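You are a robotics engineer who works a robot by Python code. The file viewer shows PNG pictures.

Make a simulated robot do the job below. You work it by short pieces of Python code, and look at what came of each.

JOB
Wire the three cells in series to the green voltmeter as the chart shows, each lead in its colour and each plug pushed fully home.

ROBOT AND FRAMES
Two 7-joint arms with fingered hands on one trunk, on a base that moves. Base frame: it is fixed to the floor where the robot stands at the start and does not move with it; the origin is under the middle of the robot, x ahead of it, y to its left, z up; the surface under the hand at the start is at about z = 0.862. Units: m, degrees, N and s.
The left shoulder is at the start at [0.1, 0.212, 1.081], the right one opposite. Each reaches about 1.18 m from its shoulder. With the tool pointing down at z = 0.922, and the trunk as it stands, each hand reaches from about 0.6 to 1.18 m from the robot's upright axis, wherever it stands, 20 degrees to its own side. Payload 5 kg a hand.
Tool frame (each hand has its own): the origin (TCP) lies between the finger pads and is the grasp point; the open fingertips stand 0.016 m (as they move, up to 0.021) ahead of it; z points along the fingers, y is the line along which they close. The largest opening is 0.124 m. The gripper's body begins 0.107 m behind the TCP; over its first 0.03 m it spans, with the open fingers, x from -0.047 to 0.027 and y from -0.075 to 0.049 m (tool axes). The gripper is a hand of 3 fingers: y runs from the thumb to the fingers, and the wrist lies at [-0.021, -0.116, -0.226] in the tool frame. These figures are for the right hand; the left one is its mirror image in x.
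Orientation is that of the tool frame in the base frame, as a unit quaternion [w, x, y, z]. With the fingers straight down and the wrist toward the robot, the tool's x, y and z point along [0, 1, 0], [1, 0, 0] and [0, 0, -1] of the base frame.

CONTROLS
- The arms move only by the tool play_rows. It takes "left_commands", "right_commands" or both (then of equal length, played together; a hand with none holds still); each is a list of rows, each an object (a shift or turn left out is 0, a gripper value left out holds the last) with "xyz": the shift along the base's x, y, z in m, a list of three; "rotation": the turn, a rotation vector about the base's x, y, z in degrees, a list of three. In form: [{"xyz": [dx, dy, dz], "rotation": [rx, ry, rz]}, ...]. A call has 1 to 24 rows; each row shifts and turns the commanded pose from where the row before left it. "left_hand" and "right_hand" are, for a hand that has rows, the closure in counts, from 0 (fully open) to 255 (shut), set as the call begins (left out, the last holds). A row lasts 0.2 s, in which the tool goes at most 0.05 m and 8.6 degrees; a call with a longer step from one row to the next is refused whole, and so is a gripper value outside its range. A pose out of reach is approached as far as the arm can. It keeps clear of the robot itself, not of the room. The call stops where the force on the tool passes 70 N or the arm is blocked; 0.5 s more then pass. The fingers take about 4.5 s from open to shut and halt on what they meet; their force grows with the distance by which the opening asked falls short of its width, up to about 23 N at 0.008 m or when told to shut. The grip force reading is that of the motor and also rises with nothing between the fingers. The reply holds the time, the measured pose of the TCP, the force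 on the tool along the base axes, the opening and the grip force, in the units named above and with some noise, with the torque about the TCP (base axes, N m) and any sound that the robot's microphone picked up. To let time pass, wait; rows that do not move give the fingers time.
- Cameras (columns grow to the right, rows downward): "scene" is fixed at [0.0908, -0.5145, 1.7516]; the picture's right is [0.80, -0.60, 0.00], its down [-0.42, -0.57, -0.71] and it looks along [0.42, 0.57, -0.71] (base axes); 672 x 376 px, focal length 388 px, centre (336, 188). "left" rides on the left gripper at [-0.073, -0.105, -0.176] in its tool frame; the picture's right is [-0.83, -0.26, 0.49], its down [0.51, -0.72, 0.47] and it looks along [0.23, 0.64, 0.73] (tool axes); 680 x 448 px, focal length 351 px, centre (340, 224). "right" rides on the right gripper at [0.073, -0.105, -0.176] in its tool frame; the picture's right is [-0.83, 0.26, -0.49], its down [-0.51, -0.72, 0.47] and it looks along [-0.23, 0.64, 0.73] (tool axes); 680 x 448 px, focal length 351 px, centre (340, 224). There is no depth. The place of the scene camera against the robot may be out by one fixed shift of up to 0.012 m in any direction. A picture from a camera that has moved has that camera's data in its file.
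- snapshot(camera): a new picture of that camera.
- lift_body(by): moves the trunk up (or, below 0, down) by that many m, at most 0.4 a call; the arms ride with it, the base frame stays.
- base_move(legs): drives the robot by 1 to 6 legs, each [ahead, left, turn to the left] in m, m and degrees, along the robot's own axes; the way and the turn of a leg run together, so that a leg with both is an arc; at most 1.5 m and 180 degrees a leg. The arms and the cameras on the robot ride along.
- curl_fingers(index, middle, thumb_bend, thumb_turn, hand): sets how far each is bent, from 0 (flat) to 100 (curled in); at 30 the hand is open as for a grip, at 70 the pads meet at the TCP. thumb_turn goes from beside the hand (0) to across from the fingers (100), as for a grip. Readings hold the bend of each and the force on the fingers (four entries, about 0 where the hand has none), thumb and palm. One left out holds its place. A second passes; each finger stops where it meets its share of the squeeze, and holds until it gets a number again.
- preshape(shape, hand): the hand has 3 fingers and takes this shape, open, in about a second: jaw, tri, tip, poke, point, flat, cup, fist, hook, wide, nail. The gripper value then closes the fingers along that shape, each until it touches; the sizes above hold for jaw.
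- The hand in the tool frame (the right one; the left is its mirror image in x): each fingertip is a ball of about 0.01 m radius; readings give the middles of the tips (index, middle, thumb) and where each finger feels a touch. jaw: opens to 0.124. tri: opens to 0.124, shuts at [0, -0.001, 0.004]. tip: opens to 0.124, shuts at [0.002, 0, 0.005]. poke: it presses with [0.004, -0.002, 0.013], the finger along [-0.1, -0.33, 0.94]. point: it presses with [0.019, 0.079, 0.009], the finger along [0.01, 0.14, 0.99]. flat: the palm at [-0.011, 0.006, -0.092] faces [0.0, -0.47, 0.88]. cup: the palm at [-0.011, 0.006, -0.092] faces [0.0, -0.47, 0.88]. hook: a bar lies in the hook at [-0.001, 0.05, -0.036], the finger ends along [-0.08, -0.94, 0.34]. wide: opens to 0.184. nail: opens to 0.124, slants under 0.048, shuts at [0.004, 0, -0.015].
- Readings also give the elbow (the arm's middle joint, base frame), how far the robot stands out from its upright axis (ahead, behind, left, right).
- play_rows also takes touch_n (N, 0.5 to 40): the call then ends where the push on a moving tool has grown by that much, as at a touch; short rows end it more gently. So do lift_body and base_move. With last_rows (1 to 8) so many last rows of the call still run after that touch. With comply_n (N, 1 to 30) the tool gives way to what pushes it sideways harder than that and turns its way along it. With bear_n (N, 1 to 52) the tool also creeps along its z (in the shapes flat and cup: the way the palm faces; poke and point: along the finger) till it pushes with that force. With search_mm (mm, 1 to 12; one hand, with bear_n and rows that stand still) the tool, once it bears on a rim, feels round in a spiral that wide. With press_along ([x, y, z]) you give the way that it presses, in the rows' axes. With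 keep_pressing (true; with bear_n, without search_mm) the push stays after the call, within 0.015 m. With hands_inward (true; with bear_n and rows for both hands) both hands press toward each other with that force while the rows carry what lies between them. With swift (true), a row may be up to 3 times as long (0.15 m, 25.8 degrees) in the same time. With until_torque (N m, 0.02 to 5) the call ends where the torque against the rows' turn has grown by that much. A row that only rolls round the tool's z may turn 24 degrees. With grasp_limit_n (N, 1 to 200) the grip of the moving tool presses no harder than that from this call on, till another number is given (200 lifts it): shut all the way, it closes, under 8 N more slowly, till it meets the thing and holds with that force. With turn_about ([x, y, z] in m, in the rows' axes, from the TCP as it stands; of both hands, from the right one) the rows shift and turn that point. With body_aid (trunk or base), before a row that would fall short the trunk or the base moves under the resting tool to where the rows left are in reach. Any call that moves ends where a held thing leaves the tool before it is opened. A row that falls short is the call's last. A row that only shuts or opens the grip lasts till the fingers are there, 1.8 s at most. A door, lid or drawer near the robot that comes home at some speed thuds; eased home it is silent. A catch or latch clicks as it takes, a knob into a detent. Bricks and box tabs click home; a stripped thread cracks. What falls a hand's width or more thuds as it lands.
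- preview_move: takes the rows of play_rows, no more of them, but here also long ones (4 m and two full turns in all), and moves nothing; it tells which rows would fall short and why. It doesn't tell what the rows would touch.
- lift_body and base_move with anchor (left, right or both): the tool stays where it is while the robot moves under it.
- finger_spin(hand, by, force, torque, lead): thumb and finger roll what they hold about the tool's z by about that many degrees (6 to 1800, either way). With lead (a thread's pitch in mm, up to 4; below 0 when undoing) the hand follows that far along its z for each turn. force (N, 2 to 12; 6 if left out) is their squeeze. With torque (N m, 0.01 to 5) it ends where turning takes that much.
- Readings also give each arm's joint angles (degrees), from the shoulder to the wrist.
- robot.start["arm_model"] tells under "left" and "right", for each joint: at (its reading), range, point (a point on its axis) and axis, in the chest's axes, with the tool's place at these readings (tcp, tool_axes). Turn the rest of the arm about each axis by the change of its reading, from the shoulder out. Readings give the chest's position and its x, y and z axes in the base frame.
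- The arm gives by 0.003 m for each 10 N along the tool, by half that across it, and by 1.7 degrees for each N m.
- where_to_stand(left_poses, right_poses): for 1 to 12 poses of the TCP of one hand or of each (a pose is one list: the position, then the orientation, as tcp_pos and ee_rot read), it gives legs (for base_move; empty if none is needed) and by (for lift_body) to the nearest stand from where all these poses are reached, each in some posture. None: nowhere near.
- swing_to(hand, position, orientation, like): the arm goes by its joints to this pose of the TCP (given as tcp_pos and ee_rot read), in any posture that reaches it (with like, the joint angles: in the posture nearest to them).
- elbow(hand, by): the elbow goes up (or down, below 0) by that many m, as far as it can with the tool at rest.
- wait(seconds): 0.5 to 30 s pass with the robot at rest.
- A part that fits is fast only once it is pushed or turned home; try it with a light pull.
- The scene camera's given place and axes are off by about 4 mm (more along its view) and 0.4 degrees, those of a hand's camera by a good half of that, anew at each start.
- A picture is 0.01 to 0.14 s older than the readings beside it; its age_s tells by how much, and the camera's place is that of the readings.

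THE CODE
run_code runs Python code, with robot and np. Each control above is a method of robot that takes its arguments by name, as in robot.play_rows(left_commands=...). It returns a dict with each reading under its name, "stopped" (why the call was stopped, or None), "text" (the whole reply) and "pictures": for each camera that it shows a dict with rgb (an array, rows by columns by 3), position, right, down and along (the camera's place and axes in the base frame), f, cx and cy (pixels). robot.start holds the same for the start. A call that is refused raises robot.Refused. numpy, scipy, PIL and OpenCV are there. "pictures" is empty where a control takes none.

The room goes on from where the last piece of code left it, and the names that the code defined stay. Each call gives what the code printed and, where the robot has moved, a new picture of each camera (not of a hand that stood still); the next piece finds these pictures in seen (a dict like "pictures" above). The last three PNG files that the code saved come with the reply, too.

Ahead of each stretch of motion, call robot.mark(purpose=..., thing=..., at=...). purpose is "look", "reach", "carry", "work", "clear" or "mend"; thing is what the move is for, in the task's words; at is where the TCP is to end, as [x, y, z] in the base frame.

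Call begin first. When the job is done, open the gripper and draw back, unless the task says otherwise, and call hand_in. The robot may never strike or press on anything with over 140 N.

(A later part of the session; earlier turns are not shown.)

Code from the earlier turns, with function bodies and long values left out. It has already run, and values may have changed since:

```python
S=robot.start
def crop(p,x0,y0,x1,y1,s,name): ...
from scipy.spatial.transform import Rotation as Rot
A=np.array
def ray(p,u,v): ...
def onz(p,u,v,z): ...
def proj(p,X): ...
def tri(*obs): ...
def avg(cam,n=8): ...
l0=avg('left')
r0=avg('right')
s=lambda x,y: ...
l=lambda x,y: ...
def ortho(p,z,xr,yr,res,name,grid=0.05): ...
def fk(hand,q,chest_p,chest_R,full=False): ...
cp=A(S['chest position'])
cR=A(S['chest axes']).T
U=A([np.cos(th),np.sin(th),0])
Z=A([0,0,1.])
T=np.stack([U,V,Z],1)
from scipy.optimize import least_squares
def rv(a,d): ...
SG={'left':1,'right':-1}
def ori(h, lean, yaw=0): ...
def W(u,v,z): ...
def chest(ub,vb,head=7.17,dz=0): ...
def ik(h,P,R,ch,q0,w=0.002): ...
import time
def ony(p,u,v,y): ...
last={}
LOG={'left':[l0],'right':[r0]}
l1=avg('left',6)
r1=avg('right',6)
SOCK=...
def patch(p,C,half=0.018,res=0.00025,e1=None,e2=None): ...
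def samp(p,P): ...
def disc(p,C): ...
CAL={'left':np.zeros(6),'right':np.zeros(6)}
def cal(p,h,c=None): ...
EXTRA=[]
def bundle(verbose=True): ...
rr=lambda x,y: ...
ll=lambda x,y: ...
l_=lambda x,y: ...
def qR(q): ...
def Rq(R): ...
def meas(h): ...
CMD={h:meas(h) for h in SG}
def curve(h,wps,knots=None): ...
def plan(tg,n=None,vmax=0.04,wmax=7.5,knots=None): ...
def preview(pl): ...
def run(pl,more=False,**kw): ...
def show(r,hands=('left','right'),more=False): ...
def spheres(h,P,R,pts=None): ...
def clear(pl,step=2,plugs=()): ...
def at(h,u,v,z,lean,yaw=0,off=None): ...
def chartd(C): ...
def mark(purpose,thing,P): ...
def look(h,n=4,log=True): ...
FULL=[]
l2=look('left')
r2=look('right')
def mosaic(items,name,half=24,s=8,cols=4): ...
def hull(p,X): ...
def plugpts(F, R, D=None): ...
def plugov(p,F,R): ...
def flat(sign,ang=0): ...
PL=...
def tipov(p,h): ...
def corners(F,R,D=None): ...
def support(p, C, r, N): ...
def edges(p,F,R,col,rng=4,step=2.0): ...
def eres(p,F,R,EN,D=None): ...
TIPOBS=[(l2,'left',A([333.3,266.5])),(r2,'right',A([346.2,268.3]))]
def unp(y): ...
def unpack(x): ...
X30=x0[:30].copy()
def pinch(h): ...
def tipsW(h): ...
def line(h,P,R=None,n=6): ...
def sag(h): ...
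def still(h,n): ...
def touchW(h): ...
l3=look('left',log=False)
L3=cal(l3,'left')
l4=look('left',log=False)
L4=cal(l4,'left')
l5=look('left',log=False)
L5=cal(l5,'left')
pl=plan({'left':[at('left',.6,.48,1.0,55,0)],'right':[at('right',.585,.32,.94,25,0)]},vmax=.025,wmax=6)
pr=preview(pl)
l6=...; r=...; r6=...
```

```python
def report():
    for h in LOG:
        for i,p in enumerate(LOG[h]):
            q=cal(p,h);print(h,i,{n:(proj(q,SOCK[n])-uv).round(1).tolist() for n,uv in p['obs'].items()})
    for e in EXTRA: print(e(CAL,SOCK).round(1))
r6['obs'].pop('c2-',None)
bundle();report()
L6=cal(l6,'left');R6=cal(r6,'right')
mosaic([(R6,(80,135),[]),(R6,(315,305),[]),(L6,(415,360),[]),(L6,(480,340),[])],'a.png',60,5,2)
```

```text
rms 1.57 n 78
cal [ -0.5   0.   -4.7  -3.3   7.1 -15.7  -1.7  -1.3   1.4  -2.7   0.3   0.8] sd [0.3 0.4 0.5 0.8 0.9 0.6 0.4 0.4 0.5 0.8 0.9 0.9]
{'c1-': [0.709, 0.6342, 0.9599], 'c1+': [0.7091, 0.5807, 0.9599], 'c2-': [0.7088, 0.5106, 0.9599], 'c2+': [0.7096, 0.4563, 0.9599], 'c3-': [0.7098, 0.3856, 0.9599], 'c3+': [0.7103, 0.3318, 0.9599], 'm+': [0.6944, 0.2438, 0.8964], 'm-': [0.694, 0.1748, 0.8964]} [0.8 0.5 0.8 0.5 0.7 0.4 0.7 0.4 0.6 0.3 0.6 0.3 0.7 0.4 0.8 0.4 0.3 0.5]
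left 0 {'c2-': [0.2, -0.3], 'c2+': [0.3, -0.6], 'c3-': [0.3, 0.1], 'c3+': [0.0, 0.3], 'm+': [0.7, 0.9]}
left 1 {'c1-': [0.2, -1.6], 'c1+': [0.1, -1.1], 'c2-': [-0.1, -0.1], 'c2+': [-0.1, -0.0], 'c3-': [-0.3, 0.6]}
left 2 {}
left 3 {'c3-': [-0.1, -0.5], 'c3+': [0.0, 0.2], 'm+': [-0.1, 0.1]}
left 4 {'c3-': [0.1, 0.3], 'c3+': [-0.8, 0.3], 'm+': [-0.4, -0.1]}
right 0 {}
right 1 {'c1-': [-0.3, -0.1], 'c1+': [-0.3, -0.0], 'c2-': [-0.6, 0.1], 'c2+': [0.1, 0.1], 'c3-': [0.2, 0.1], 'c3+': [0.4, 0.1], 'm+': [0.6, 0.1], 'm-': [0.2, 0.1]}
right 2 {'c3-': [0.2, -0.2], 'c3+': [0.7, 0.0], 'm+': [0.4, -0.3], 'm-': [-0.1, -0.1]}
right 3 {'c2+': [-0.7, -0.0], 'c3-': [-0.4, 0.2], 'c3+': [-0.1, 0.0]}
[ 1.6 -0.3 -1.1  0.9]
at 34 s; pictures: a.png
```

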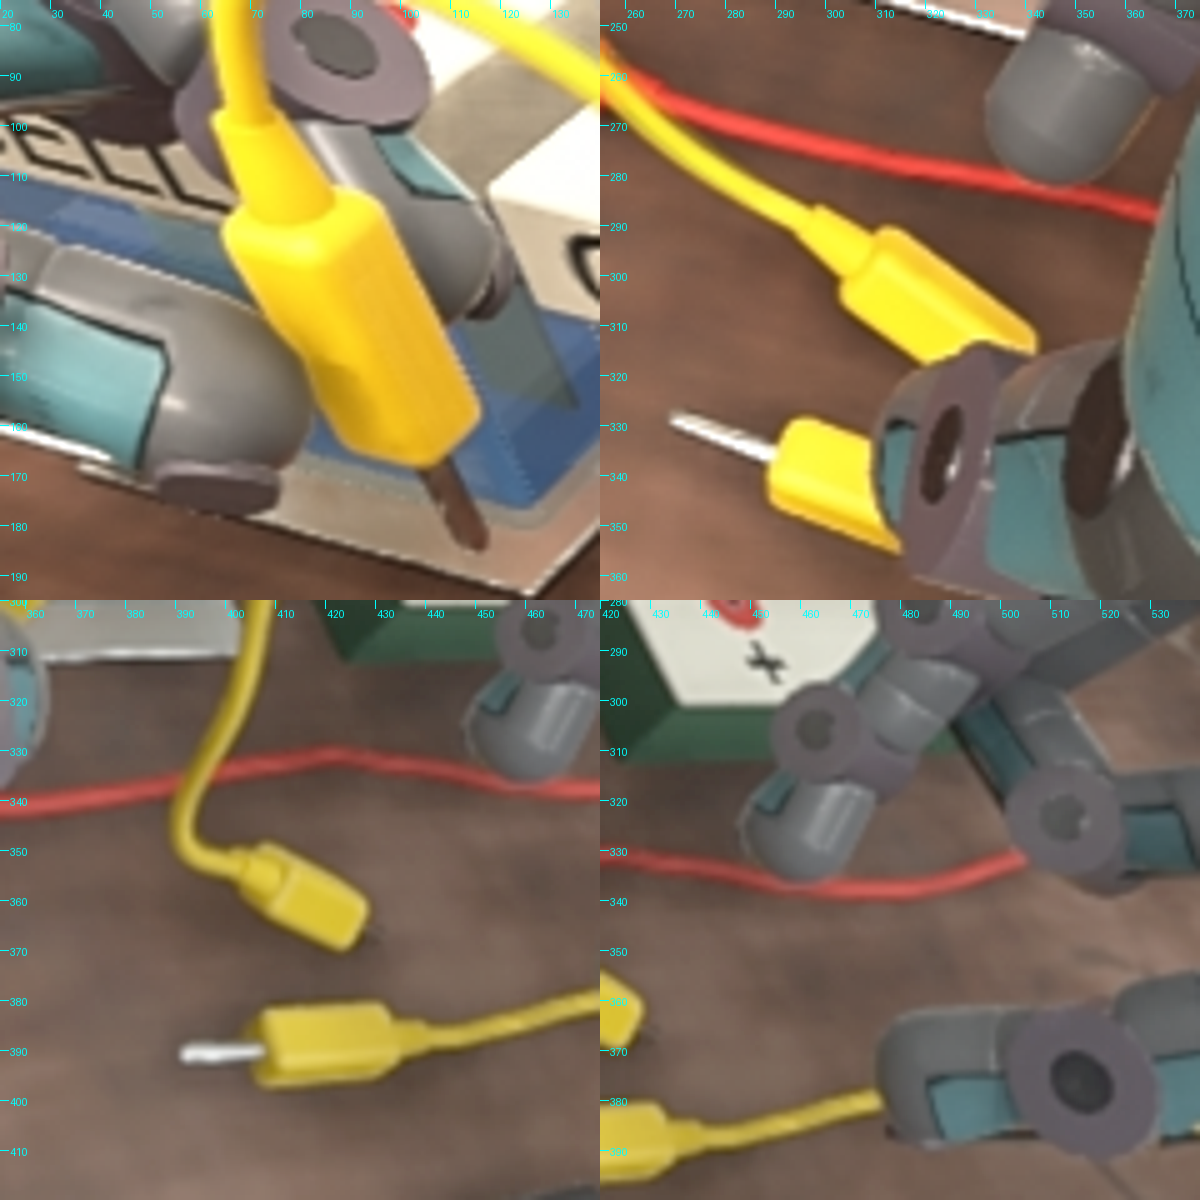

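```python
ch=(A(last['chest position']),A(last['chest axes']).T)
for h,p in (('left',l6),('right',r6)):
    P,R=fk(h,last[h+'_joint angles'],*ch);Pm,Rm=meas(h);print(h,'fk-meas',(P-Pm)*1e3,np.degrees(Rot.from_matrix(R@Rm.T).as_rotvec()))
for p in (l2,l3,l5,l6,r2,r6):
    h=p['hand'];Pm,Rm=p['tcp'][h];print(h,Rm.T@(A(p['position'])-Pm),Rm.T@A(p['along']),Rm.T@A(p['right']))
def proj(p,X):
    d=A(X)-A(p['position']); z=d@A(p['along']);x=(d@A(p['right']))/z;y=(d@A(p['down']))/z
    k=1+p.get('k1',0)*np.minimum(x*x+y*y,2)
    return A([p['cx']+p['f']*x*k,p['cy']+p['f']*y*k]).T
VW=[l0,l1,l2,l3,l5,l6,r0,r1,r2,r6]
l3['obs']={}
views={'AL':[l1,l2,r1],'RL':[l0,l1,l2,l3,r1,r6],'BL':[l0,l2,l3,l5,l6,r1,r2],'AR':[r1,r2],'RR':[r0,r1,r2],'BR':[r1,r2]}
names=list(views)
c0,P0_=unpack(X30)
def findedges(p,F,R,col,rngs=(6,3,2)):
    # let the outline shift in the picture to lock on
    q=dict(p)
    for rg in rngs:
        EN=edges(q,F,R,col,rg)
        if len(EN[0])<6: return EN
        e=eres(q,F,R,EN);d=least_squares(lambda d:e+EN[1]@d,[0,0],loss='soft_l1',f_scale=.5).x;q['cx']+=d[0];q['cy']+=d[1]
    return EN
ED=[(n,p,findedges(cal(p,p['hand'],c0[p['hand']]),*PL[n],'r' if n[0]=='R' else 'y')) for n in names for p in views[n]]
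print([len(e[2][0]) for e in ED])
def full(sf,sk,so,sv,verbose=True):
    y0=np.r_[np.ravel([[*(PL[n][0]@T)[:2]*1e3,0] for n in names]),867]
    ny=len(y0);x0=np.r_[X30,y0,np.zeros(4+3+6*len(VW))]
    def cams(x):
        c,P=unpack(x);e=x[30+ny:];out={}
        for i,p in enumerate(VW):
            h=p['hand'];j=0 if h=='left' else 2
            q=cal(p,h,c[h]+e[7+6*i:13+6*i]*A([1,1,1,2,2,2])*1e-3*sv);q['f']=p['f']*(1+e[j]*sf);q['k1']=e[j+1]*sk
            if p is l0 or p is r0:
                Rz=rv(Z,e[6]*so*.3);q['position']=Rz@q['position']+A([e[4],e[5],0])*so*.004
                for k in('right','down','along'): q[k]=Rz@q[k]
            out[id(p)]=q
        return c,P,e,out
    def f(x):
        c,P,e,Q=cams(x);y=x[30:30+ny];res=[]
        pp={n:(W(y[3*i]*1e-3,y[3*i+1]*1e-3,y[-1]*1e-3),rv(Z,y[3*i+2])@PL[n][1]) for i,n in enumerate(names)}
        for p in VW:
            if p['obs']: ns=list(p['obs']);res+=list(((proj(Q[id(p)],A([P[n] for n in ns]))-A([p['obs'][n] for n in ns]))/0.2).ravel())
        for p,h,uv in TIPOBS: res+=list((proj(Q[id(p)],p['tcp'][h][0]+p['tcp'][h][1]@p['tips'][h][0])-uv)/1.5)
        for h in c: res+=list(c[h][:3]/A([.002,.002,.004]))+list(c[h][3:]/np.radians(0.25))
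        res+=list(e)
        for n,p,EN in ED: res+=list(eres(Q[id(p)],*pp[n],EN)/1.0)
        return A(res)
    s_=least_squares(f,x0,loss='soft_l1',max_nfev=12);x=s_.x
    print('cfg',sf,sk,so,sv,'cost',round(s_.cost,1));print(' cal',x[:12].round(1));print(' sock',x[12:30].round(1),'plug z',x[29+ny].round(1));print(' f,k,odo',x[30+ny:37+ny].round(2))
    if sv: print(x[37+ny:].reshape(-1,6).round(1))
    return x
t0=time.time()
xa=full(0,0,0,0);xb=full(0,0,1,0);xc=full(.01,.02,0,0);xd=full(.01,.02,1,0);xe=full(0,0,1,1);print(time.time()-t0)
```

```text
left fk-meas [-0.0294 -1.3882 -0.0671] [ 0.0283  0.1583 -0.0733]
right fk-meas [ 0.1413  0.2661 -0.8482] [-0.0857 -0.1154 -0.1017]
left [-0.0722 -0.1044 -0.1765] [0.233  0.6391 0.7331] [-0.8307 -0.2611  0.4916]
left [-0.073  -0.1047 -0.176 ] [0.2339 0.641  0.7311] [-0.8298 -0.2603  0.4937]
left [-0.0735 -0.1058 -0.1753] [0.2311 0.6413 0.7316] [-0.8292 -0.2635  0.4929]
left [-0.0739 -0.1057 -0.1771] [0.2312 0.6395 0.7331] [-0.8313 -0.2615  0.4904]
right [ 0.0709 -0.1048 -0.1765] [-0.2324  0.6408  0.7316] [-0.8302  0.2612 -0.4926]
right [ 0.0712 -0.1049 -0.1739] [-0.233   0.6414  0.7309] [-0.8308  0.2594 -0.4925]
[30, 50, 30, 36, 32, 54, 57, 27, 39, 29, 94, 101, 69, 36, 27, 45, 24, 45, 36, 22, 41, 23, 44]
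cfg 0 0 0 0 cost 216.0
 cal [ -1.1  -2.   -2.3  -0.9   2.9 -11.2  -0.4  -3.6   3.6  -2.9  -0.8   1. ]
 sock [713.5 635.2 713.6 581.6 713.3 511.2 713.9 457.  714.5 386.3 714.8 332.2 699.2 243.7 698.7 174.4 958.8 894.4] plug z 869.2
 f,k,odo [0. 0. 0. 0. 0. 0. 0.]
cfg 0 0 1 0 cost 154.5
 cal [-0.7  1.9 -2.9  2.8  0.  -8.4 -3.3 -1.4  1.9 -2.9 -0.5  5.2]
 sock [712.1 637.  711.9 583.3 711.1 512.9 711.5 458.6 711.4 387.7 711.5 333.6 696.4 245.5 695.7 176.1 958.4 893. ] plug z 869.4
 f,k,odo [ 0.    0.   -0.    0.   -0.65 -0.22 -0.41]
cfg 0.01 0.02 0 0 cost 189.6
 cal [ -1.7  -3.6  -2.5  -1.4   1.9 -11.5  -1.5  -5.1   8.9  -2.6   3.8   0.9]
 sock [716.1 637.1 716.3 583.2 716.5 512.4 716.8 458.  717.1 386.5 717.5 332.4 701.9 243.7 701.4 174.3 958.4 893.6] plug z 869.3
 f,k,odo [ 0.73 -0.19 -1.35 -0.19  0.    0.    0.  ]
cfg 0.01 0.02 1 0 cost 143.5
 cal [-0.4  1.5 -3.8  1.6 -0.4 -8.7 -4.2 -1.4  5.2 -3.2  3.3  3.7]
 sock [711.6 638.  711.7 584.  711.3 513.  711.6 458.7 711.7 387.6 711.9 333.3 696.9 244.9 696.1 175.5 958.1 892.6] plug z 869.3
 f,k,odo [ 0.27 -0.1  -1.   -0.23 -0.3  -0.53 -0.02]
cfg 0 0 1 1 cost 93.3
 cal [  2.   -0.2  -2.2  -4.1  -2.6 -10.1  -1.   -0.5   3.7  -1.6  -3.4  -0.2]
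 sock [711.2 637.  711.4 583.2 711.5 512.4 712.  458.2 712.6 387.  712.9 332.8 698.7 244.2 699.  173.8 955.9 889.3] plug z 866.7
 f,k,odo [ 0.    0.   -0.   -0.    0.06 -0.17 -0.05]
[[ 0.4  0.  -0.3 -0.2  0.6  0.1]
 [ 0.3 -0.4 -0.2  0.6  0.3  0.2]
 [ 0.4  0.  -0.6  0.2  0.1  0.2]
 [ 0.4 -0.5 -0.4  0.2  0.2  0. ]
 [-0.1  0.4  1.  -0.4 -0.2  0.2]
 [-2.4  0.4  0.8 -0.1 -2.   0.2]
 [-0.1 -0.4  0.1  0.4 -0.   0.3]
 [ 0.7  0.1 -1.1  0.2  0.2 -0.5]
 [ 0.2 -0.2  0.3  0.1  0.2 -0.3]
 [-0.4  0.4 -0.  -0.2 -0.2 -0.2]]
9.632141590118408
at 34 s; pictures: none, as the robot has not moved
```

```python
r=robot.wait(seconds=0.5);show(r,more=True)
l7=look('left',log=False);r7=look('right',log=False)
ch=(A(last['chest position']),A(last['chest axes']).T);print(ch,last['robot x, y, heading'])
for p,p6 in ((l7,l6),(r7,r6)):
    h=p['hand'];P,R=fk(h,last[h+'_joint angles'],*ch);Pm,Rm=meas(h)
    print(h,'moved',(p['position']-p6['position'])*1e3,'in fk',R.T@(p['position']-P),R.T@p['along'],R.T@p['right'],'in meas',Rm.T@(p['position']-Pm))
    p=S['pictures'][h];P,R=fk(h,S[h+'_joint angles'],cp,cR);print('   start in fk',R.T@(p['position']-P),R.T@p['along'],R.T@p['right'])
```

```text
t 35.1 stopped: None
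  left uvz [0.6019 0.4851 1.0026] F [ 1.3  0.6 -0.2] w 0.0056 gf 6.3 ff [5.5, 0.0, 0.0, 0.0, 5.1, 0.0] q [ 85.  48. -21.  94.  86. -65.  44.]
    bend [66.0, 100.0, 68.0, 100.0] tips [[-0.0023, 0.0132, 0.0062], [0.0134, -0.0024, -0.0708], [0.0005, -0.0144, 0.0038]]
  right uvz [0.5843 0.3178 0.9454] F [ 0.7 -0.3 -0.1] w 0.0256 gf 0.1 ff [0.0, 0.0, 0.0, 0.1, 0.1, 0.0] q [119.  28. -73.  97.  59. -69.  76.]
    bend [61.0, 93.0, 62.0, 100.0] tips [[0.0013, 0.0226, 0.0047], [-0.0126, -0.0043, -0.0551], [-0.001, -0.0239, 0.0037]]
  * left_mean force [-0.15, -0.1, 0.0]
  * left_touch [[-0.003, 0.0057, 0.005], None, [-0.0029, -0.0068, 0.0062]]
  * right_mean force [0.12, -0.17, -0.11]
    left c3- [375.6 228. ] 0.0093 0.98 off mm [ 0.4 -0.1]
    left c3+ [416.5 232.3] 0.0091 0.99 off mm [ 0.6 -1.5]
    left m+ [446.4 280.2] 0.0091 0.98 off mm [-0.1 -0.7]
    right c2+ [224.4 112.4] 0.009 0.96 off mm [ 0.1 -0.5]
    right c3- [305.1 131.8] 0.009 0.94 off mm [ 0.3 -0.2]
    right c3+ [369.1 147.2] 0.0091 0.96 off mm [ 0.  -0.1]
(array([-0.2052,  0.2202,  1.0926]), array([[ 0.801 , -0.094 ,  0.5912],
       [ 0.0756,  0.9956,  0.0558],
       [-0.5938,  0.    ,  0.8046]])) [-0.2898, 0.2153, 5.4]
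left moved [-0.1  0.1  0.1] in fk [-0.073  -0.1063 -0.1782] [0.2288 0.6411 0.7325] [-0.8317 -0.262   0.4894] in meas [-0.0741 -0.1058 -0.1771]
   start in fk [-0.0716 -0.1045 -0.1761] [0.2337 0.642  0.7302] [-0.8284 -0.2617  0.4951]
right moved [0. 0. 0.] in fk [ 0.0717 -0.1053 -0.1746] [-0.2315  0.6394  0.733 ] [-0.8299  0.2634 -0.4918] in meas [ 0.0714 -0.105  -0.174 ]
   start in fk [ 0.0714 -0.1056 -0.1755] [-0.2311  0.6419  0.7311] [-0.8301  0.262  -0.4923]
at 35 s; pictures: scene
```

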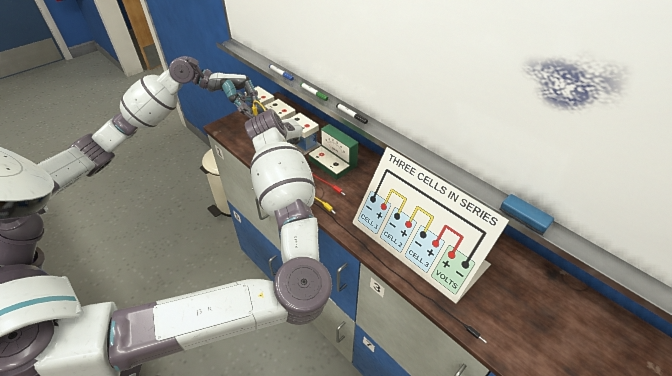

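```python
l0['tcp']=r0['tcp']={h:(A(S[h+'_tcp_pos']),qR(S[h+'_ee_rot'])) for h in SG}
l1['tcp']=r1['tcp']={'left':(A([0.2872,0.8515,1.199]),qR([0.0,0.673,0.74,-0.001])),'right':(A([0.3997,0.2669,1.2224]),qR([0,0.673,0.74,0]))}
Rc=lambda p:np.stack([p['right'],p['down'],p['along']],1)
MOUNT={}
for h in SG:
    ps=[p for p in VW+[l7,r7] if p['hand']==h]
    M=np.vstack([np.c_[p['tcp'][h][1],np.eye(3)] for p in ps]+[np.c_[np.zeros((3,3)),np.eye(3)*.05]]);y=np.r_[np.ravel([p['position']-p['tcp'][h][0] for p in ps]),0,0,0]
    x=np.linalg.lstsq(M,y,rcond=None)[0];print(h,x,((M@x-y)*1e3).round(1))
    Rs=Rot.from_matrix([p['tcp'][h][1].T@Rc(p) for p in ps]);print(np.degrees((Rs*Rs.mean().inv()).as_rotvec()).round(2))
    MOUNT[h]=(np.mean([p['tcp'][h][1].T@(p['position']-p['tcp'][h][0]) for p in ps],0),Rs.mean().as_matrix())
def usetcp(p):
    h=p['hand'];p.setdefault('given',{k:p[k] for k in('position','right','down','along')});P,R=p['tcp'][h]
    p['position']=P+R@MOUNT[h][0];p['right'],p['down'],p['along']=(R@MOUNT[h][1]).T
for p in VW+[l7,r7]: usetcp(p)
xa=full(0,0,0,0);xb=full(0,0,1,0);xe=full(0,0,1,1)
```

```text
left [-0.0738 -0.1185 -0.1757  0.013   0.0025  0.0007] [-0.5 -0.3 -0.2  0.7 -0.4  0.8 -0.9 -0.1 -0.9 -0.6  0.3 -0.1  0.4  0.6  1.1  0.4 -0.1 -0.2  0.5 -0.  -0.4  0.6  0.1  0. ]
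[[-0.08  0.11  0.04]
 [-0.05  0.07  0.11]
 [ 0.09 -0.03 -0.1 ]
 [-0.05  0.07 -0.07]
 [-0.02  0.02  0.13]
 [ 0.06 -0.12 -0.06]
 [ 0.05 -0.11 -0.05]]
right [ 0.0683 -0.1061 -0.1751  0.001   0.0034  0.0003] [-0.   0.2 -0.3 -0.8 -0.9  1.4  0.1  0.6 -1.1  0.3  0.1  0.1  0.4 -0.  -0.1  0.1  0.2  0. ]
[[ 0.07  0.08  0.07]
 [-0.    0.05 -0.07]
 [ 0.03 -0.06 -0.06]
 [-0.05 -0.03  0.03]
 [-0.05 -0.03  0.03]]
cfg 0 0 0 0 cost 266.7
 cal [ 0.8  0.3 -1.9 -0.2 -1.7 -4.9  0.8 -0.2  3.7  0.8 -8.3  2.2]
 sock [711.3 637.6 711.6 583.6 711.5 512.3 712.2 458.3 712.3 387.4 712.4 333.3 697.7 245.4 697.2 175.3 957.5 891. ] plug z 867.2
 f,k,odo [0. 0. 0. 0. 0. 0. 0.]
cfg 0 0 1 0 cost 244.5
 cal [ 0.8  0.2 -2.1 -1.2 -1.8 -6.   0.2  0.2  4.4  0.8 -8.1  4.2]
 sock [712.1 637.6 712.2 583.6 712.6 512.5 712.8 458.4 712.7 387.3 712.6 333.2 697.2 245.6 696.  175.6 956.9 891.7] plug z 867.0
 f,k,odo [ 0.   -0.    0.   -0.   -0.6   1.09 -1.21]
cfg 0 0 1 1 cost 69.2
 cal [ 2.3 -0.3 -2.  -4.1 -2.3 -9.5 -0.8 -0.2  3.9 -1.4 -3.6 -0.7]
 sock [710.9 637.3 711.2 583.4 711.6 512.3 712.1 458.2 712.6 387.  712.9 332.8 698.5 244.2 698.9 173.8 955.6 889.2] plug z 866.5
 f,k,odo [-0.   -0.   -0.    0.    0.08  0.47 -0.23]
[[-0.2 -0.1 -0.2 -0.1  0.2  0.3]
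 [ 0.1  0.  -0.2  0.3  0.1  0.8]
 [-0.3 -0.3 -0.2  0.  -0.  -0.1]
 [ 0.2 -0.8 -0.3  0.4  0.1  0.1]
 [ 0.8  0.7  1.  -0.5  0.2  0.8]
 [-1.   0.3  0.3 -0.  -0.9 -0.1]
 [-0.  -0.   0.   0.  -0.   0. ]
 [-0.1 -0.4 -0.8  0.8 -0.4 -0.7]
 [ 1.1 -0.4 -0.5  0.4  0.3 -0.5]
 [-0.5  0.9  0.8 -0.6 -0.1 -0.2]]
at 35 s; pictures: none, as the robot has not moved
```

```python
c,P=unpack(xe);CAL.update(c);SOCK.update(P)
def localize(p):
    h=p['hand'];usetcp(p);g=p['given'];q=dict(p)
    q['position']=.6*p['position']+.4*g['position'];q['right'],q['down'],q['along']=Rot.from_matrix([Rc(p),Rc(g)]).mean([.6,.4]).as_matrix().T
    q=cal(q,h)
    if p['obs']:
        ns=list(p['obs']);X=A([SOCK[n] for n in ns]);uv=A([p['obs'][n] for n in ns]);sc=A([1,1,1,2,2,2])*1e-3
        s_=least_squares(lambda e:np.r_[((proj(cal(q,h,e*sc),X)-uv)/.25).ravel(),e],np.zeros(6),loss='soft_l1',f_scale=2)
        print('  loc',h,ns,s_.x.round(1),'res',(s_.fun[:-6]*.25).round(1));q=cal(q,h,s_.x*sc)
    return q
def look(h,n=3):
    p=avg(h,n);p['tcp']={k:meas(k) for k in SG};p['tips']={k:A(last[k+'_fingertips']) for k in SG};p['obs']={};p['hand']=h
    q=localize(p)
    for nme,C in SOCK.items():
        if nme in FULL: continue
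        d=C-q['position']
        if -d[2]/np.linalg.norm(d)<0.3: continue
        d=disc(q,C)
        if d is not None and d[2]>0.945: p['obs'][nme]=d[0]
    LOG[h].append(p);return localize(p)
def frame(a,b):
    a=A(a,float)/np.linalg.norm(a);b=b-a*(a@b);b=b/np.linalg.norm(b);return np.stack([a,b,np.cross(a,b)],1)
def fitplug(F,R,col,cams,pts=(),sp=.004,sr=10,rngs=(5,3,2,2),mask=None):
    # pts: (cam, distance along the axis from the front face, uv)
    x=np.zeros(6);g=lambda x:(F-.016*R[:,0]+x[:3]*1e-3+.016*(R@rv(x[3:],1))[:,0],R@rv(x[3:],1))
    for rg in ((None,) if pts else ())+tuple(rngs):
        ED=[(p,edges(p,*g(x),col,rg)) for p in cams] if rg else []
        if mask: ED=[(p,(E[mask(p,E)],N[mask(p,E)])) for p,(E,N) in ED]
        def f(x):
            F1,R1_=g(x);res=list(x[:3]*1e-3/sp)+list(x[3:]/sr)
            for p,EN in ED: res+=list(eres(p,F1,R1_,EN)/.7) if len(EN[0]) else []
            for p,d,uv in pts: res+=list((proj(p,F1+d*R1_[:,0])-uv)/1.)*4
            return A(res)
        s_=least_squares(f,x,loss='cauchy' if rg else 'linear',f_scale=1.0);x=s_.x
    F1,R1_=g(x);J=s_.jac
    print('  plug mid',(F1-.016*R1_[:,0])@T,'tip',(F1+.018*R1_[:,0])@T,'axis',(R1_[:,0]@T).round(3),'side',(R1_[:,1]@T).round(2),'n',[len(e[1][0]) for e in ED],'sd',np.sqrt(np.diag(np.linalg.pinv(J.T@J))).round(1))
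    return F1,R1_
def view(name,*items,half=55,s=5,cols=3): mosaic([(p,proj(p,F-.008*R[:,0]),plugov(p,F,R)) for p,(F,R) in items],name,half,s,cols)
L7=localize(l7);R7=localize(r7)
X,e=tri((R7,296.5,289),(L7,402,352.5));print('relief end',X@T,e)
a=W(-.15,-.88,-.45);R_=frame(a,U)
AR=fitplug(X+.043*R_[:,0],R_,'y',[L7,R7],[(R7,-.043,(296.5,289)),(L7,-.043,(402,352.5)),(L7,0,(423,364))],sr=25)
Pm,Rm=meas('left');R_=frame(-Z,U)
AL=fitplug(Pm+Rm@pinch('left')+W(0,-.009,-.016),R_,'y',[L7,R7],[(R7,.018,(116.5,184.5)),(R7,-.043,(68.5,98))])
view('a.png',(L7,AR),(R7,AR),(L7,AL),(R7,AL),cols=2);print(tipsW('left'))
```

```text
loc left ['c3-', 'c3+', 'm+'] [-1.2  0.5  0.5  0.  -1.2 -0.1] res [-0.   0.1 -0.   0.  -0.1 -0.1]
  loc right ['c2+', 'c3-', 'c3+'] [-0.5  0.6  0.2 -0.4 -0.2 -0.2] res [-0.  0.  0.  0. -0. -0.]
relief end [0.6095 0.3574 0.8872] [array([ 0., -0.]), array([0., 0.])]
  plug mid [0.6049 0.3338 0.8755] tip [0.5998 0.3039 0.8601] axis [-0.152 -0.878 -0.454] side [ 0.97 -0.04 -0.24] n [31, 33] sd [0.2 0.2 0.5 8.3 1.  0.8]
  plug mid [0.6021 0.4728 1.0001] tip [0.6031 0.4742 0.9661] axis [ 0.032  0.041 -0.999] side [ 1.   -0.04  0.03] n [31, 75] sd [0.2 0.2 0.2 2.7 0.8 0.7]
[[0.6151 0.4786 1.001 ]
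 [0.5999 0.5507 1.0323]
 [0.5875 0.4823 1.    ]]
at 35 s; pictures: a.png
```

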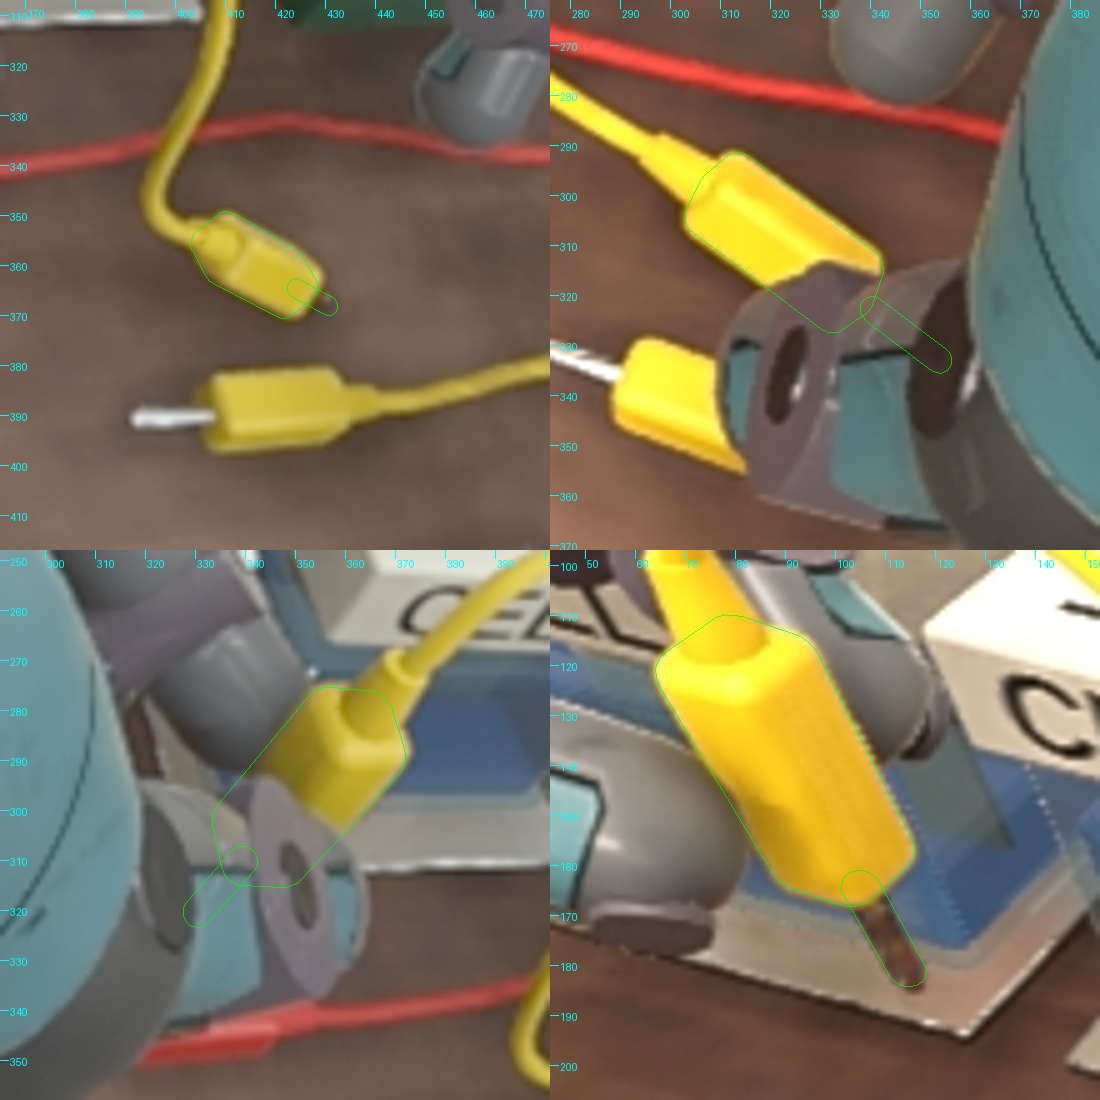

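```python
def inhand(h,FR): P,R=meas(h);return R.T@(FR[0]-P),R.T@FR[1]
def held(h): P,R=meas(h);return P+R@GR[h][0],R@GR[h][1]
GR={'left':inhand('left',AL)}
def go(pl,purpose,thing,plugs=None,check=True,more=False,**kw):
    if check:
        clear(pl,plugs=FULL if plugs is None else plugs);pr=preview(pl)
        if 'every row is in reach' not in pr['text']: print('NOT RUN');return None
    mark(purpose,thing,next(iter(pl.values()))['P'][-1]);return run(pl,more,**kw)
def preview(pl):
    N=len(next(iter(pl.values()))['rows']);kw={}
    for h,d in pl.items():
        idx=np.unique(np.linspace(0,N,min(N,24)+1).round().astype(int));P=d['P'][idx];R=Rot.from_matrix(d['R'][idx])
        kw[h+'_commands']=[{'xyz':a.tolist(),'rotation':b.tolist()} for a,b in zip(np.diff(P,axis=0),np.degrees((R[1:]*R[:-1].inv()).as_rotvec()))]
    r=robot.preview_move(**kw);print(N,'rows;',[x for x in r['text'].split('\n') if 'fingertips' not in x]);return r
pl=plan({'left':[at('left',.6,.585,1.032,55,0)],'right':[at('right',.595,.44,.935,15,0)]},vmax=.015,wmax=6)
r=go(pl,'carry','yellow lead');L=look('left');Rr=look('right')
```

```text
clr hh 0.133 idx idx2 11
  q {'left': [89.0, 57.0, -24.0, 86.0, 99.0, -66.0, 34.0], 'right': [124.0, 11.0, -78.0, 85.0, 55.0, -77.0, 77.0]}
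11 rows; ['every row is in reach']
t 37.6 stopped: None
  left uvz [0.6012 0.5882 1.0342] F [-0.9  0.6  0. ] w 0.0056 gf 6.6 ff [5.4, 0.0, 0.1, 0.1, 5.1, 0.0] q [ 87.  53. -17.  86.  94. -71.  34.]
  right uvz [0.5953 0.4379 0.9378] F [-0.  -0.3  0.7] w 0.0256 gf 0.1 ff [0.0, 0.0, 0.0, 0.0, 0.0, 0.0] q [124.  11. -78.  85.  56. -76.  77.]
  * left_touch [[-0.0025, 0.0064, 0.0067], None, [-0.0021, -0.0055, 0.0061]]
  * left joints allow a turn about the tool's z of [110.0, -130.0]
  * right joints allow a turn about the tool's z of [110.0, -140.0]
  err left [ 1.2 -0.9 -0.7] [ 0.08 -0.22 -0.39]
  err right [ 0.3 -0.8 -2. ] [ 0.06  0.15 -0.28]
  loc left ['c2+', 'c3-'] [-1.5  0.3  0.3 -0.1 -1.3 -0.1] res [-0.   0.1 -0.1 -0.1]
  loc right ['c1-', 'c2-', 'c2+'] [-1.4  0.2 -0.4  0.  -0.9 -0.1] res [-0.  -0.  -0.   0.1 -0.  -0. ]
at 38 s; pictures: scene, right, left
```

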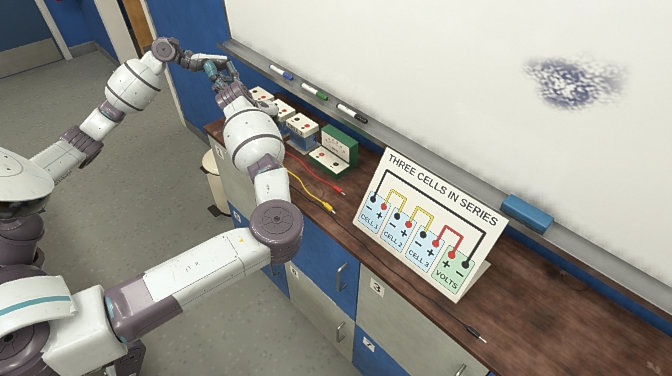

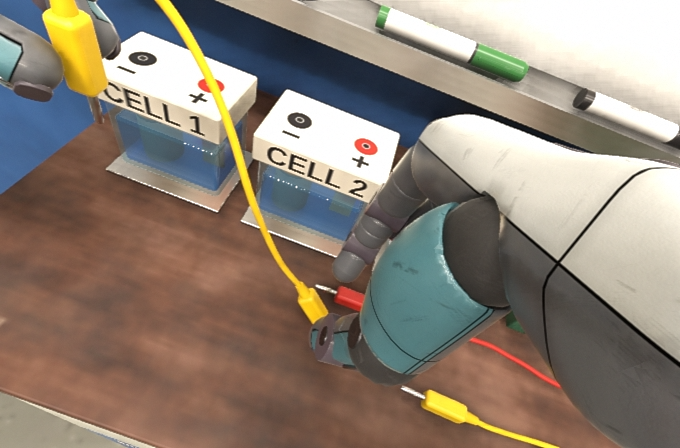

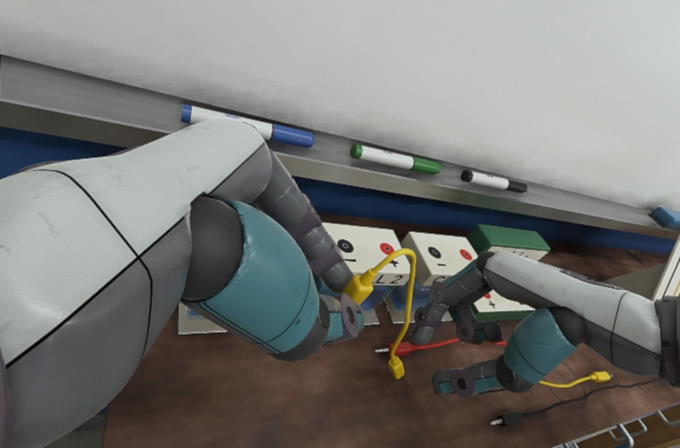

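```python
X,e=tri((Rr,299,283),(L,392,356));print('relief end',X@T,e)
R_=frame(W(-.15,-.65,-.72),W(1,0,-.3))
AR=fitplug(X+.043*R_[:,0],R_,'y',[L,Rr],[(Rr,-.043,(299,283)),(L,-.043,(392,356)),(L,0,(399,374)),(Rr,-.016,(312,305))],sr=25)
AL=fitplug(*held('left'),'y',[L,Rr]);print(inhand('left',AL)[0],GR['left'][0])
mosaic([(L,(396,365),[]),(Rr,(311,303),[]),(L,(396,365),plugov(L,*AR)),(Rr,(311,303),plugov(Rr,*AR))],'a.png',30,9,2)
view('b.png',(Rr,AL),half=80)
```

```text
relief end [0.6094 0.4675 0.9084] [array([ 0.6, -1.1]), array([-0. ,  0.9])]
  plug mid [0.6049 0.4527 0.8911] tip [0.6014 0.4326 0.8639] axis [-0.104 -0.591 -0.8  ] side [ 0.98  0.09 -0.2 ] n [26, 43] sd [0.3 0.3 0.7 5.8 0.9 1.1]
  plug mid [0.6007 0.5774 1.0312] tip [0.6016 0.5791 0.9972] axis [ 0.028  0.049 -0.998] side [ 1.   -0.04  0.03] n [28, 113] sd [0.2 0.2 0.2 3.2 0.9 0.7]
[ 0.0099 -0.0001  0.0191] [0.0084 0.0006 0.0202]
at 38 s; pictures: a.png, b.png
```

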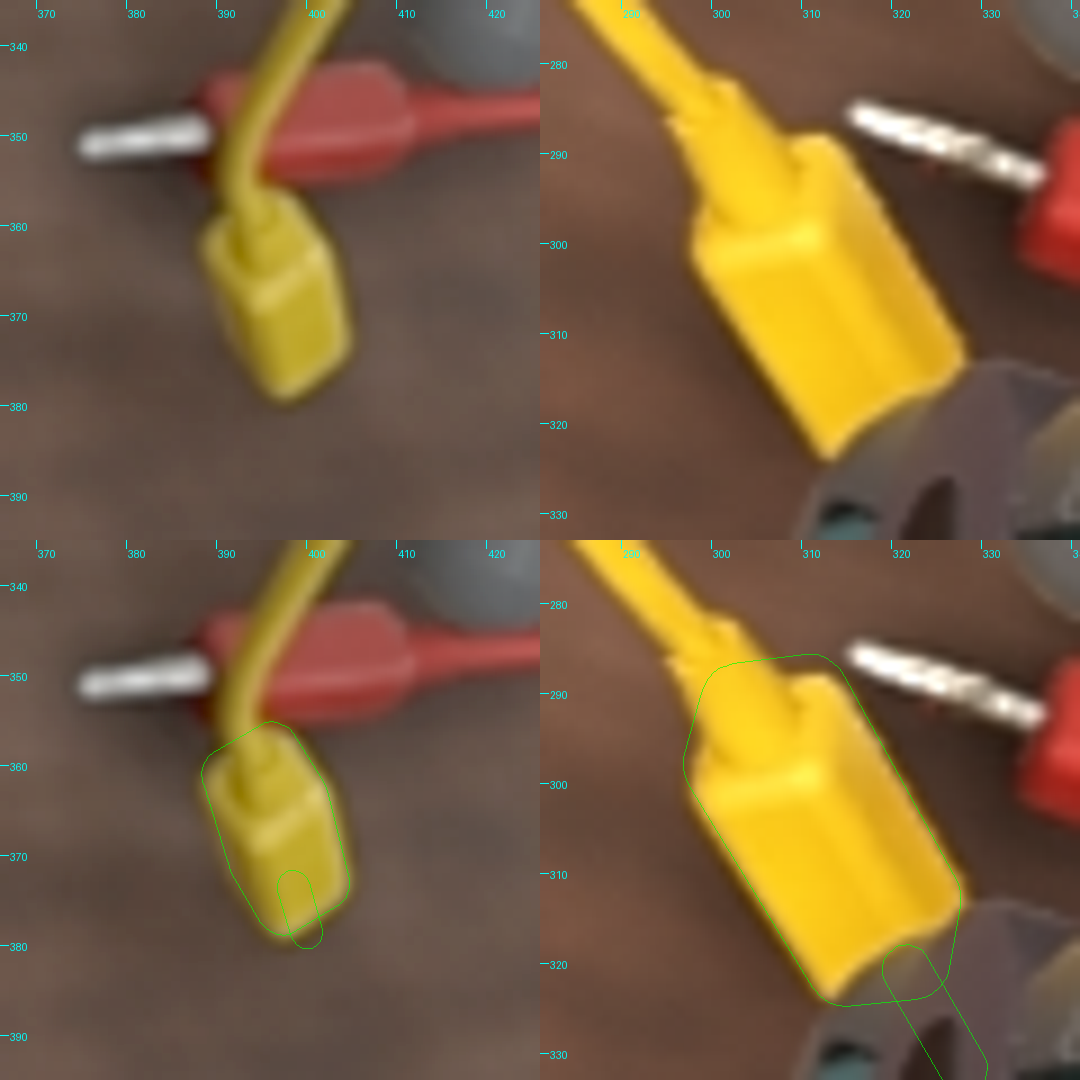

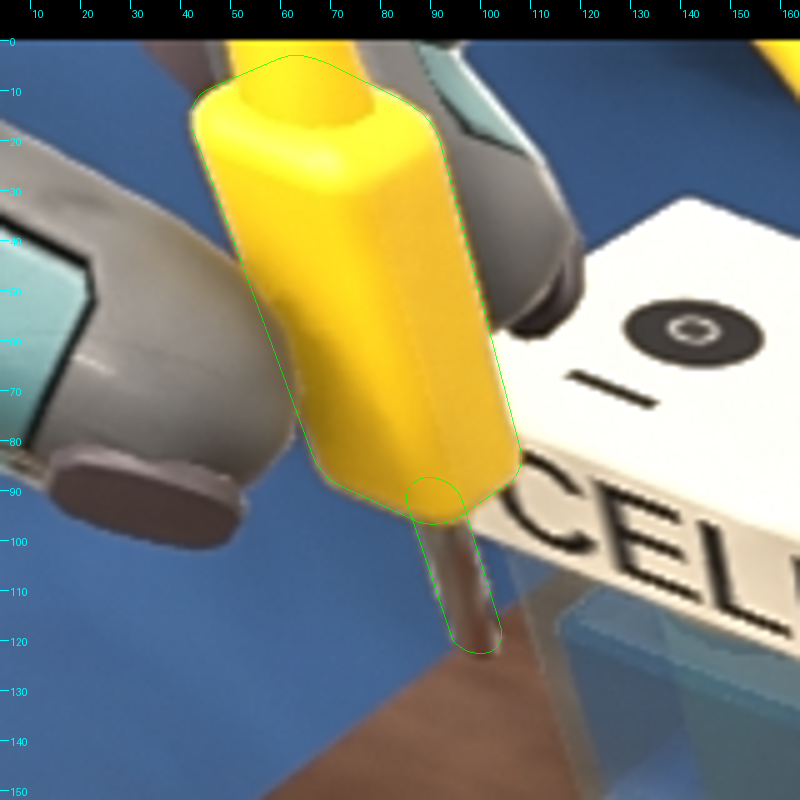

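```python
def graspR(h,Rp,alpha):
    a=A([SG[h]*np.sin(np.radians(alpha)),0,np.cos(np.radians(alpha))]);return Rp@frame(a,A([0,1.,0])).T
R=graspR('right',AR[1],52);P=AR[0]-.016*AR[1][:,0]-R@A([0.0006,0,0.0046])-sag('right')
pl=plan({'right':[(P-.02*R[:,2],R),(P,R)]},vmax=.012,wmax=4)
r=go(pl,'reach','yellow lead',right_hand=208)
print(tipsW('right'))
Rr=look('right');L=look('left')
mosaic([(L,(396,365),[]),(Rr,(340,295),[])],'a.png',45,7,2)
```

```text
clr hh 0.11 th cam 8
  clr ('right', 'cells') 0.01 mid 8
  clr ('right', 'table') 0.017 idx 8
  q {'right': [123.0, 8.0, -78.0, 73.0, 68.0, -74.0, 65.0]}
8 rows; ['every row is in reach']
t 40.1 stopped: None
  right uvz [0.6044 0.4526 0.8964] F [-0.5 -0.5  0. ] w 0.024 gf 0.1 ff [0.0, 0.0, 0.0, 0.1, 0.0, 0.0] q [122.   7. -76.  73.  67. -75.  65.]
  * left_touch [[-0.0027, 0.006, 0.0059], None, [-0.0028, -0.0063, 0.0061]]
  * right joints allow a turn about the tool's z of [80.0, -110.0]
  err right [-1.2  1.  -0.9] [-0.16  0.21 -0.02]
[[0.6237 0.458  0.8882]
 [0.6127 0.4255 0.9455]
 [0.582  0.4514 0.8965]]
  loc right ['c1+', 'c2-', 'c2+'] [ 0.3 -0.4  1.1 -0.   0.1  0.3] res [ 0.1 -0.1  0.   0.1 -0.1 -0.1]
  loc left ['c2+', 'c3+'] [-1.6  0.3  0.2 -0.1 -1.3 -0.2] res [-0.1  0.1 -0.  -0.1]
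at 40 s; pictures: scene, right, a.png
```

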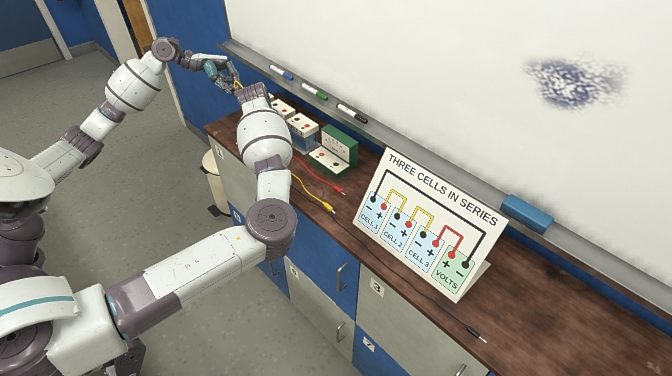

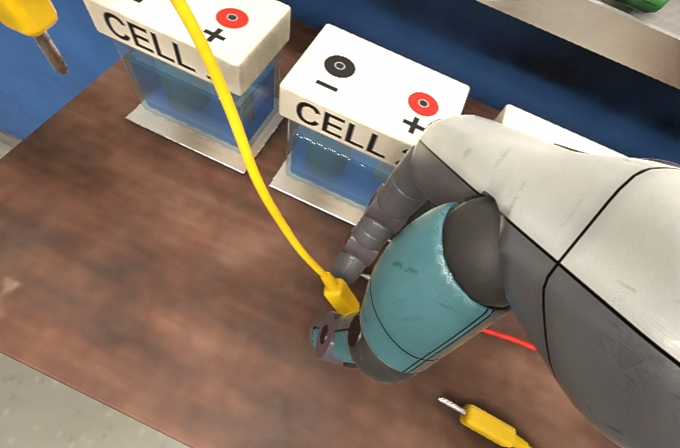

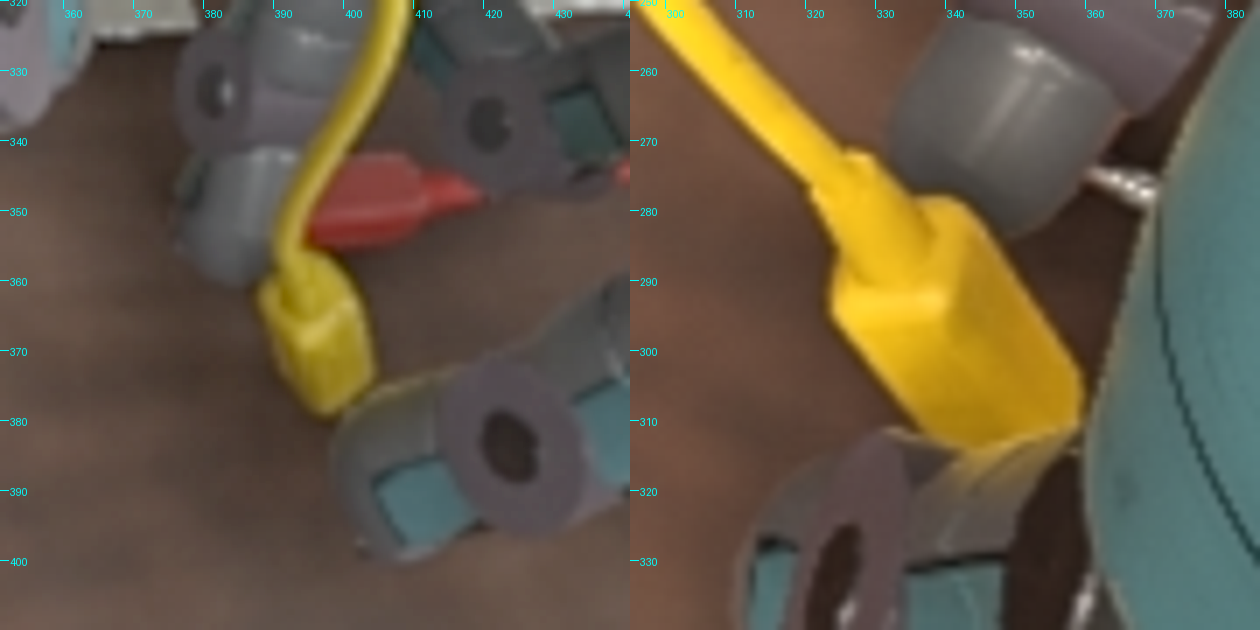

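```python
r=run({'right':still('right',3)},True,right_hand=255,grasp_limit_n=200)
Rr=look('right');L=look('left')
AR=fitplug(*AR,'y',[L,Rr]);print(tipsW('right'),touchW('right'));GR['right']=inhand('right',AR);print(GR['right'])
view('a.png',(L,AR),(Rr,AR),half=45,s=7)
```

```text
t 42.1 stopped: None
  right uvz [0.6046 0.4525 0.8965] F [ 0.5  0.1 -0.5] w 0.0074 gf 23.2 ff [20.9, 0.1, 0.0, 0.0, 21.1, 0.1] q [122.   7. -76.  73.  67. -75.  65.]
    bend [68.0, 99.0, 68.0, 100.0] tips [[0.0043, 0.0124, 0.0054], [-0.0121, -0.004, -0.0665], [-0.0026, -0.0129, 0.003]]
  * left_mean force [-0.06, 0.06, -0.31]
  * left_touch [[-0.0029, 0.006, 0.0069], None, [-0.0026, -0.006, 0.0058]]
  * right_mean force [-0.06, 0.06, 0.34]
  * right_touch [[0.0021, 0.0058, 0.0047], None, [-0.001, -0.005, 0.0032]]
  * right joints allow a turn about the tool's z of [80.0, -110.0]
  err right [-1.   0.8 -0.8] [-0.16  0.21 -0.02]
  loc right ['c1+', 'c2-', 'c2+'] [ 0.2 -0.3  1.  -0.   0.1  0.2] res [ 0.1 -0.  -0.   0.1 -0.1 -0.1]
  loc left ['c3+'] [-1.3  0.1  0.4 -0.1 -1.3  0.1] res [-0.1  0. ]
  plug mid [0.6035 0.4522 0.8902] tip [0.5998 0.4325 0.8628] axis [-0.109 -0.579 -0.808] side [ 0.99 -0.01 -0.13] n [14, 23] sd [0.3 0.4 0.7 4.9 1.3 1.5]
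[[0.6154 0.4592 0.8902]
 [0.6156 0.4228 0.9564]
 [0.5915 0.4496 0.8955]] [array([0.6092, 0.4563, 0.8915]), None, array([0.5991, 0.4519, 0.8942])]
(array([-0.0144,  0.0001,  0.0161]), array([[-0.7776, -0.0768, -0.6241],
       [ 0.0011,  0.9923, -0.1235],
       [ 0.6288, -0.0967, -0.7716]]))
at 43 s; pictures: scene, right, a.png
```

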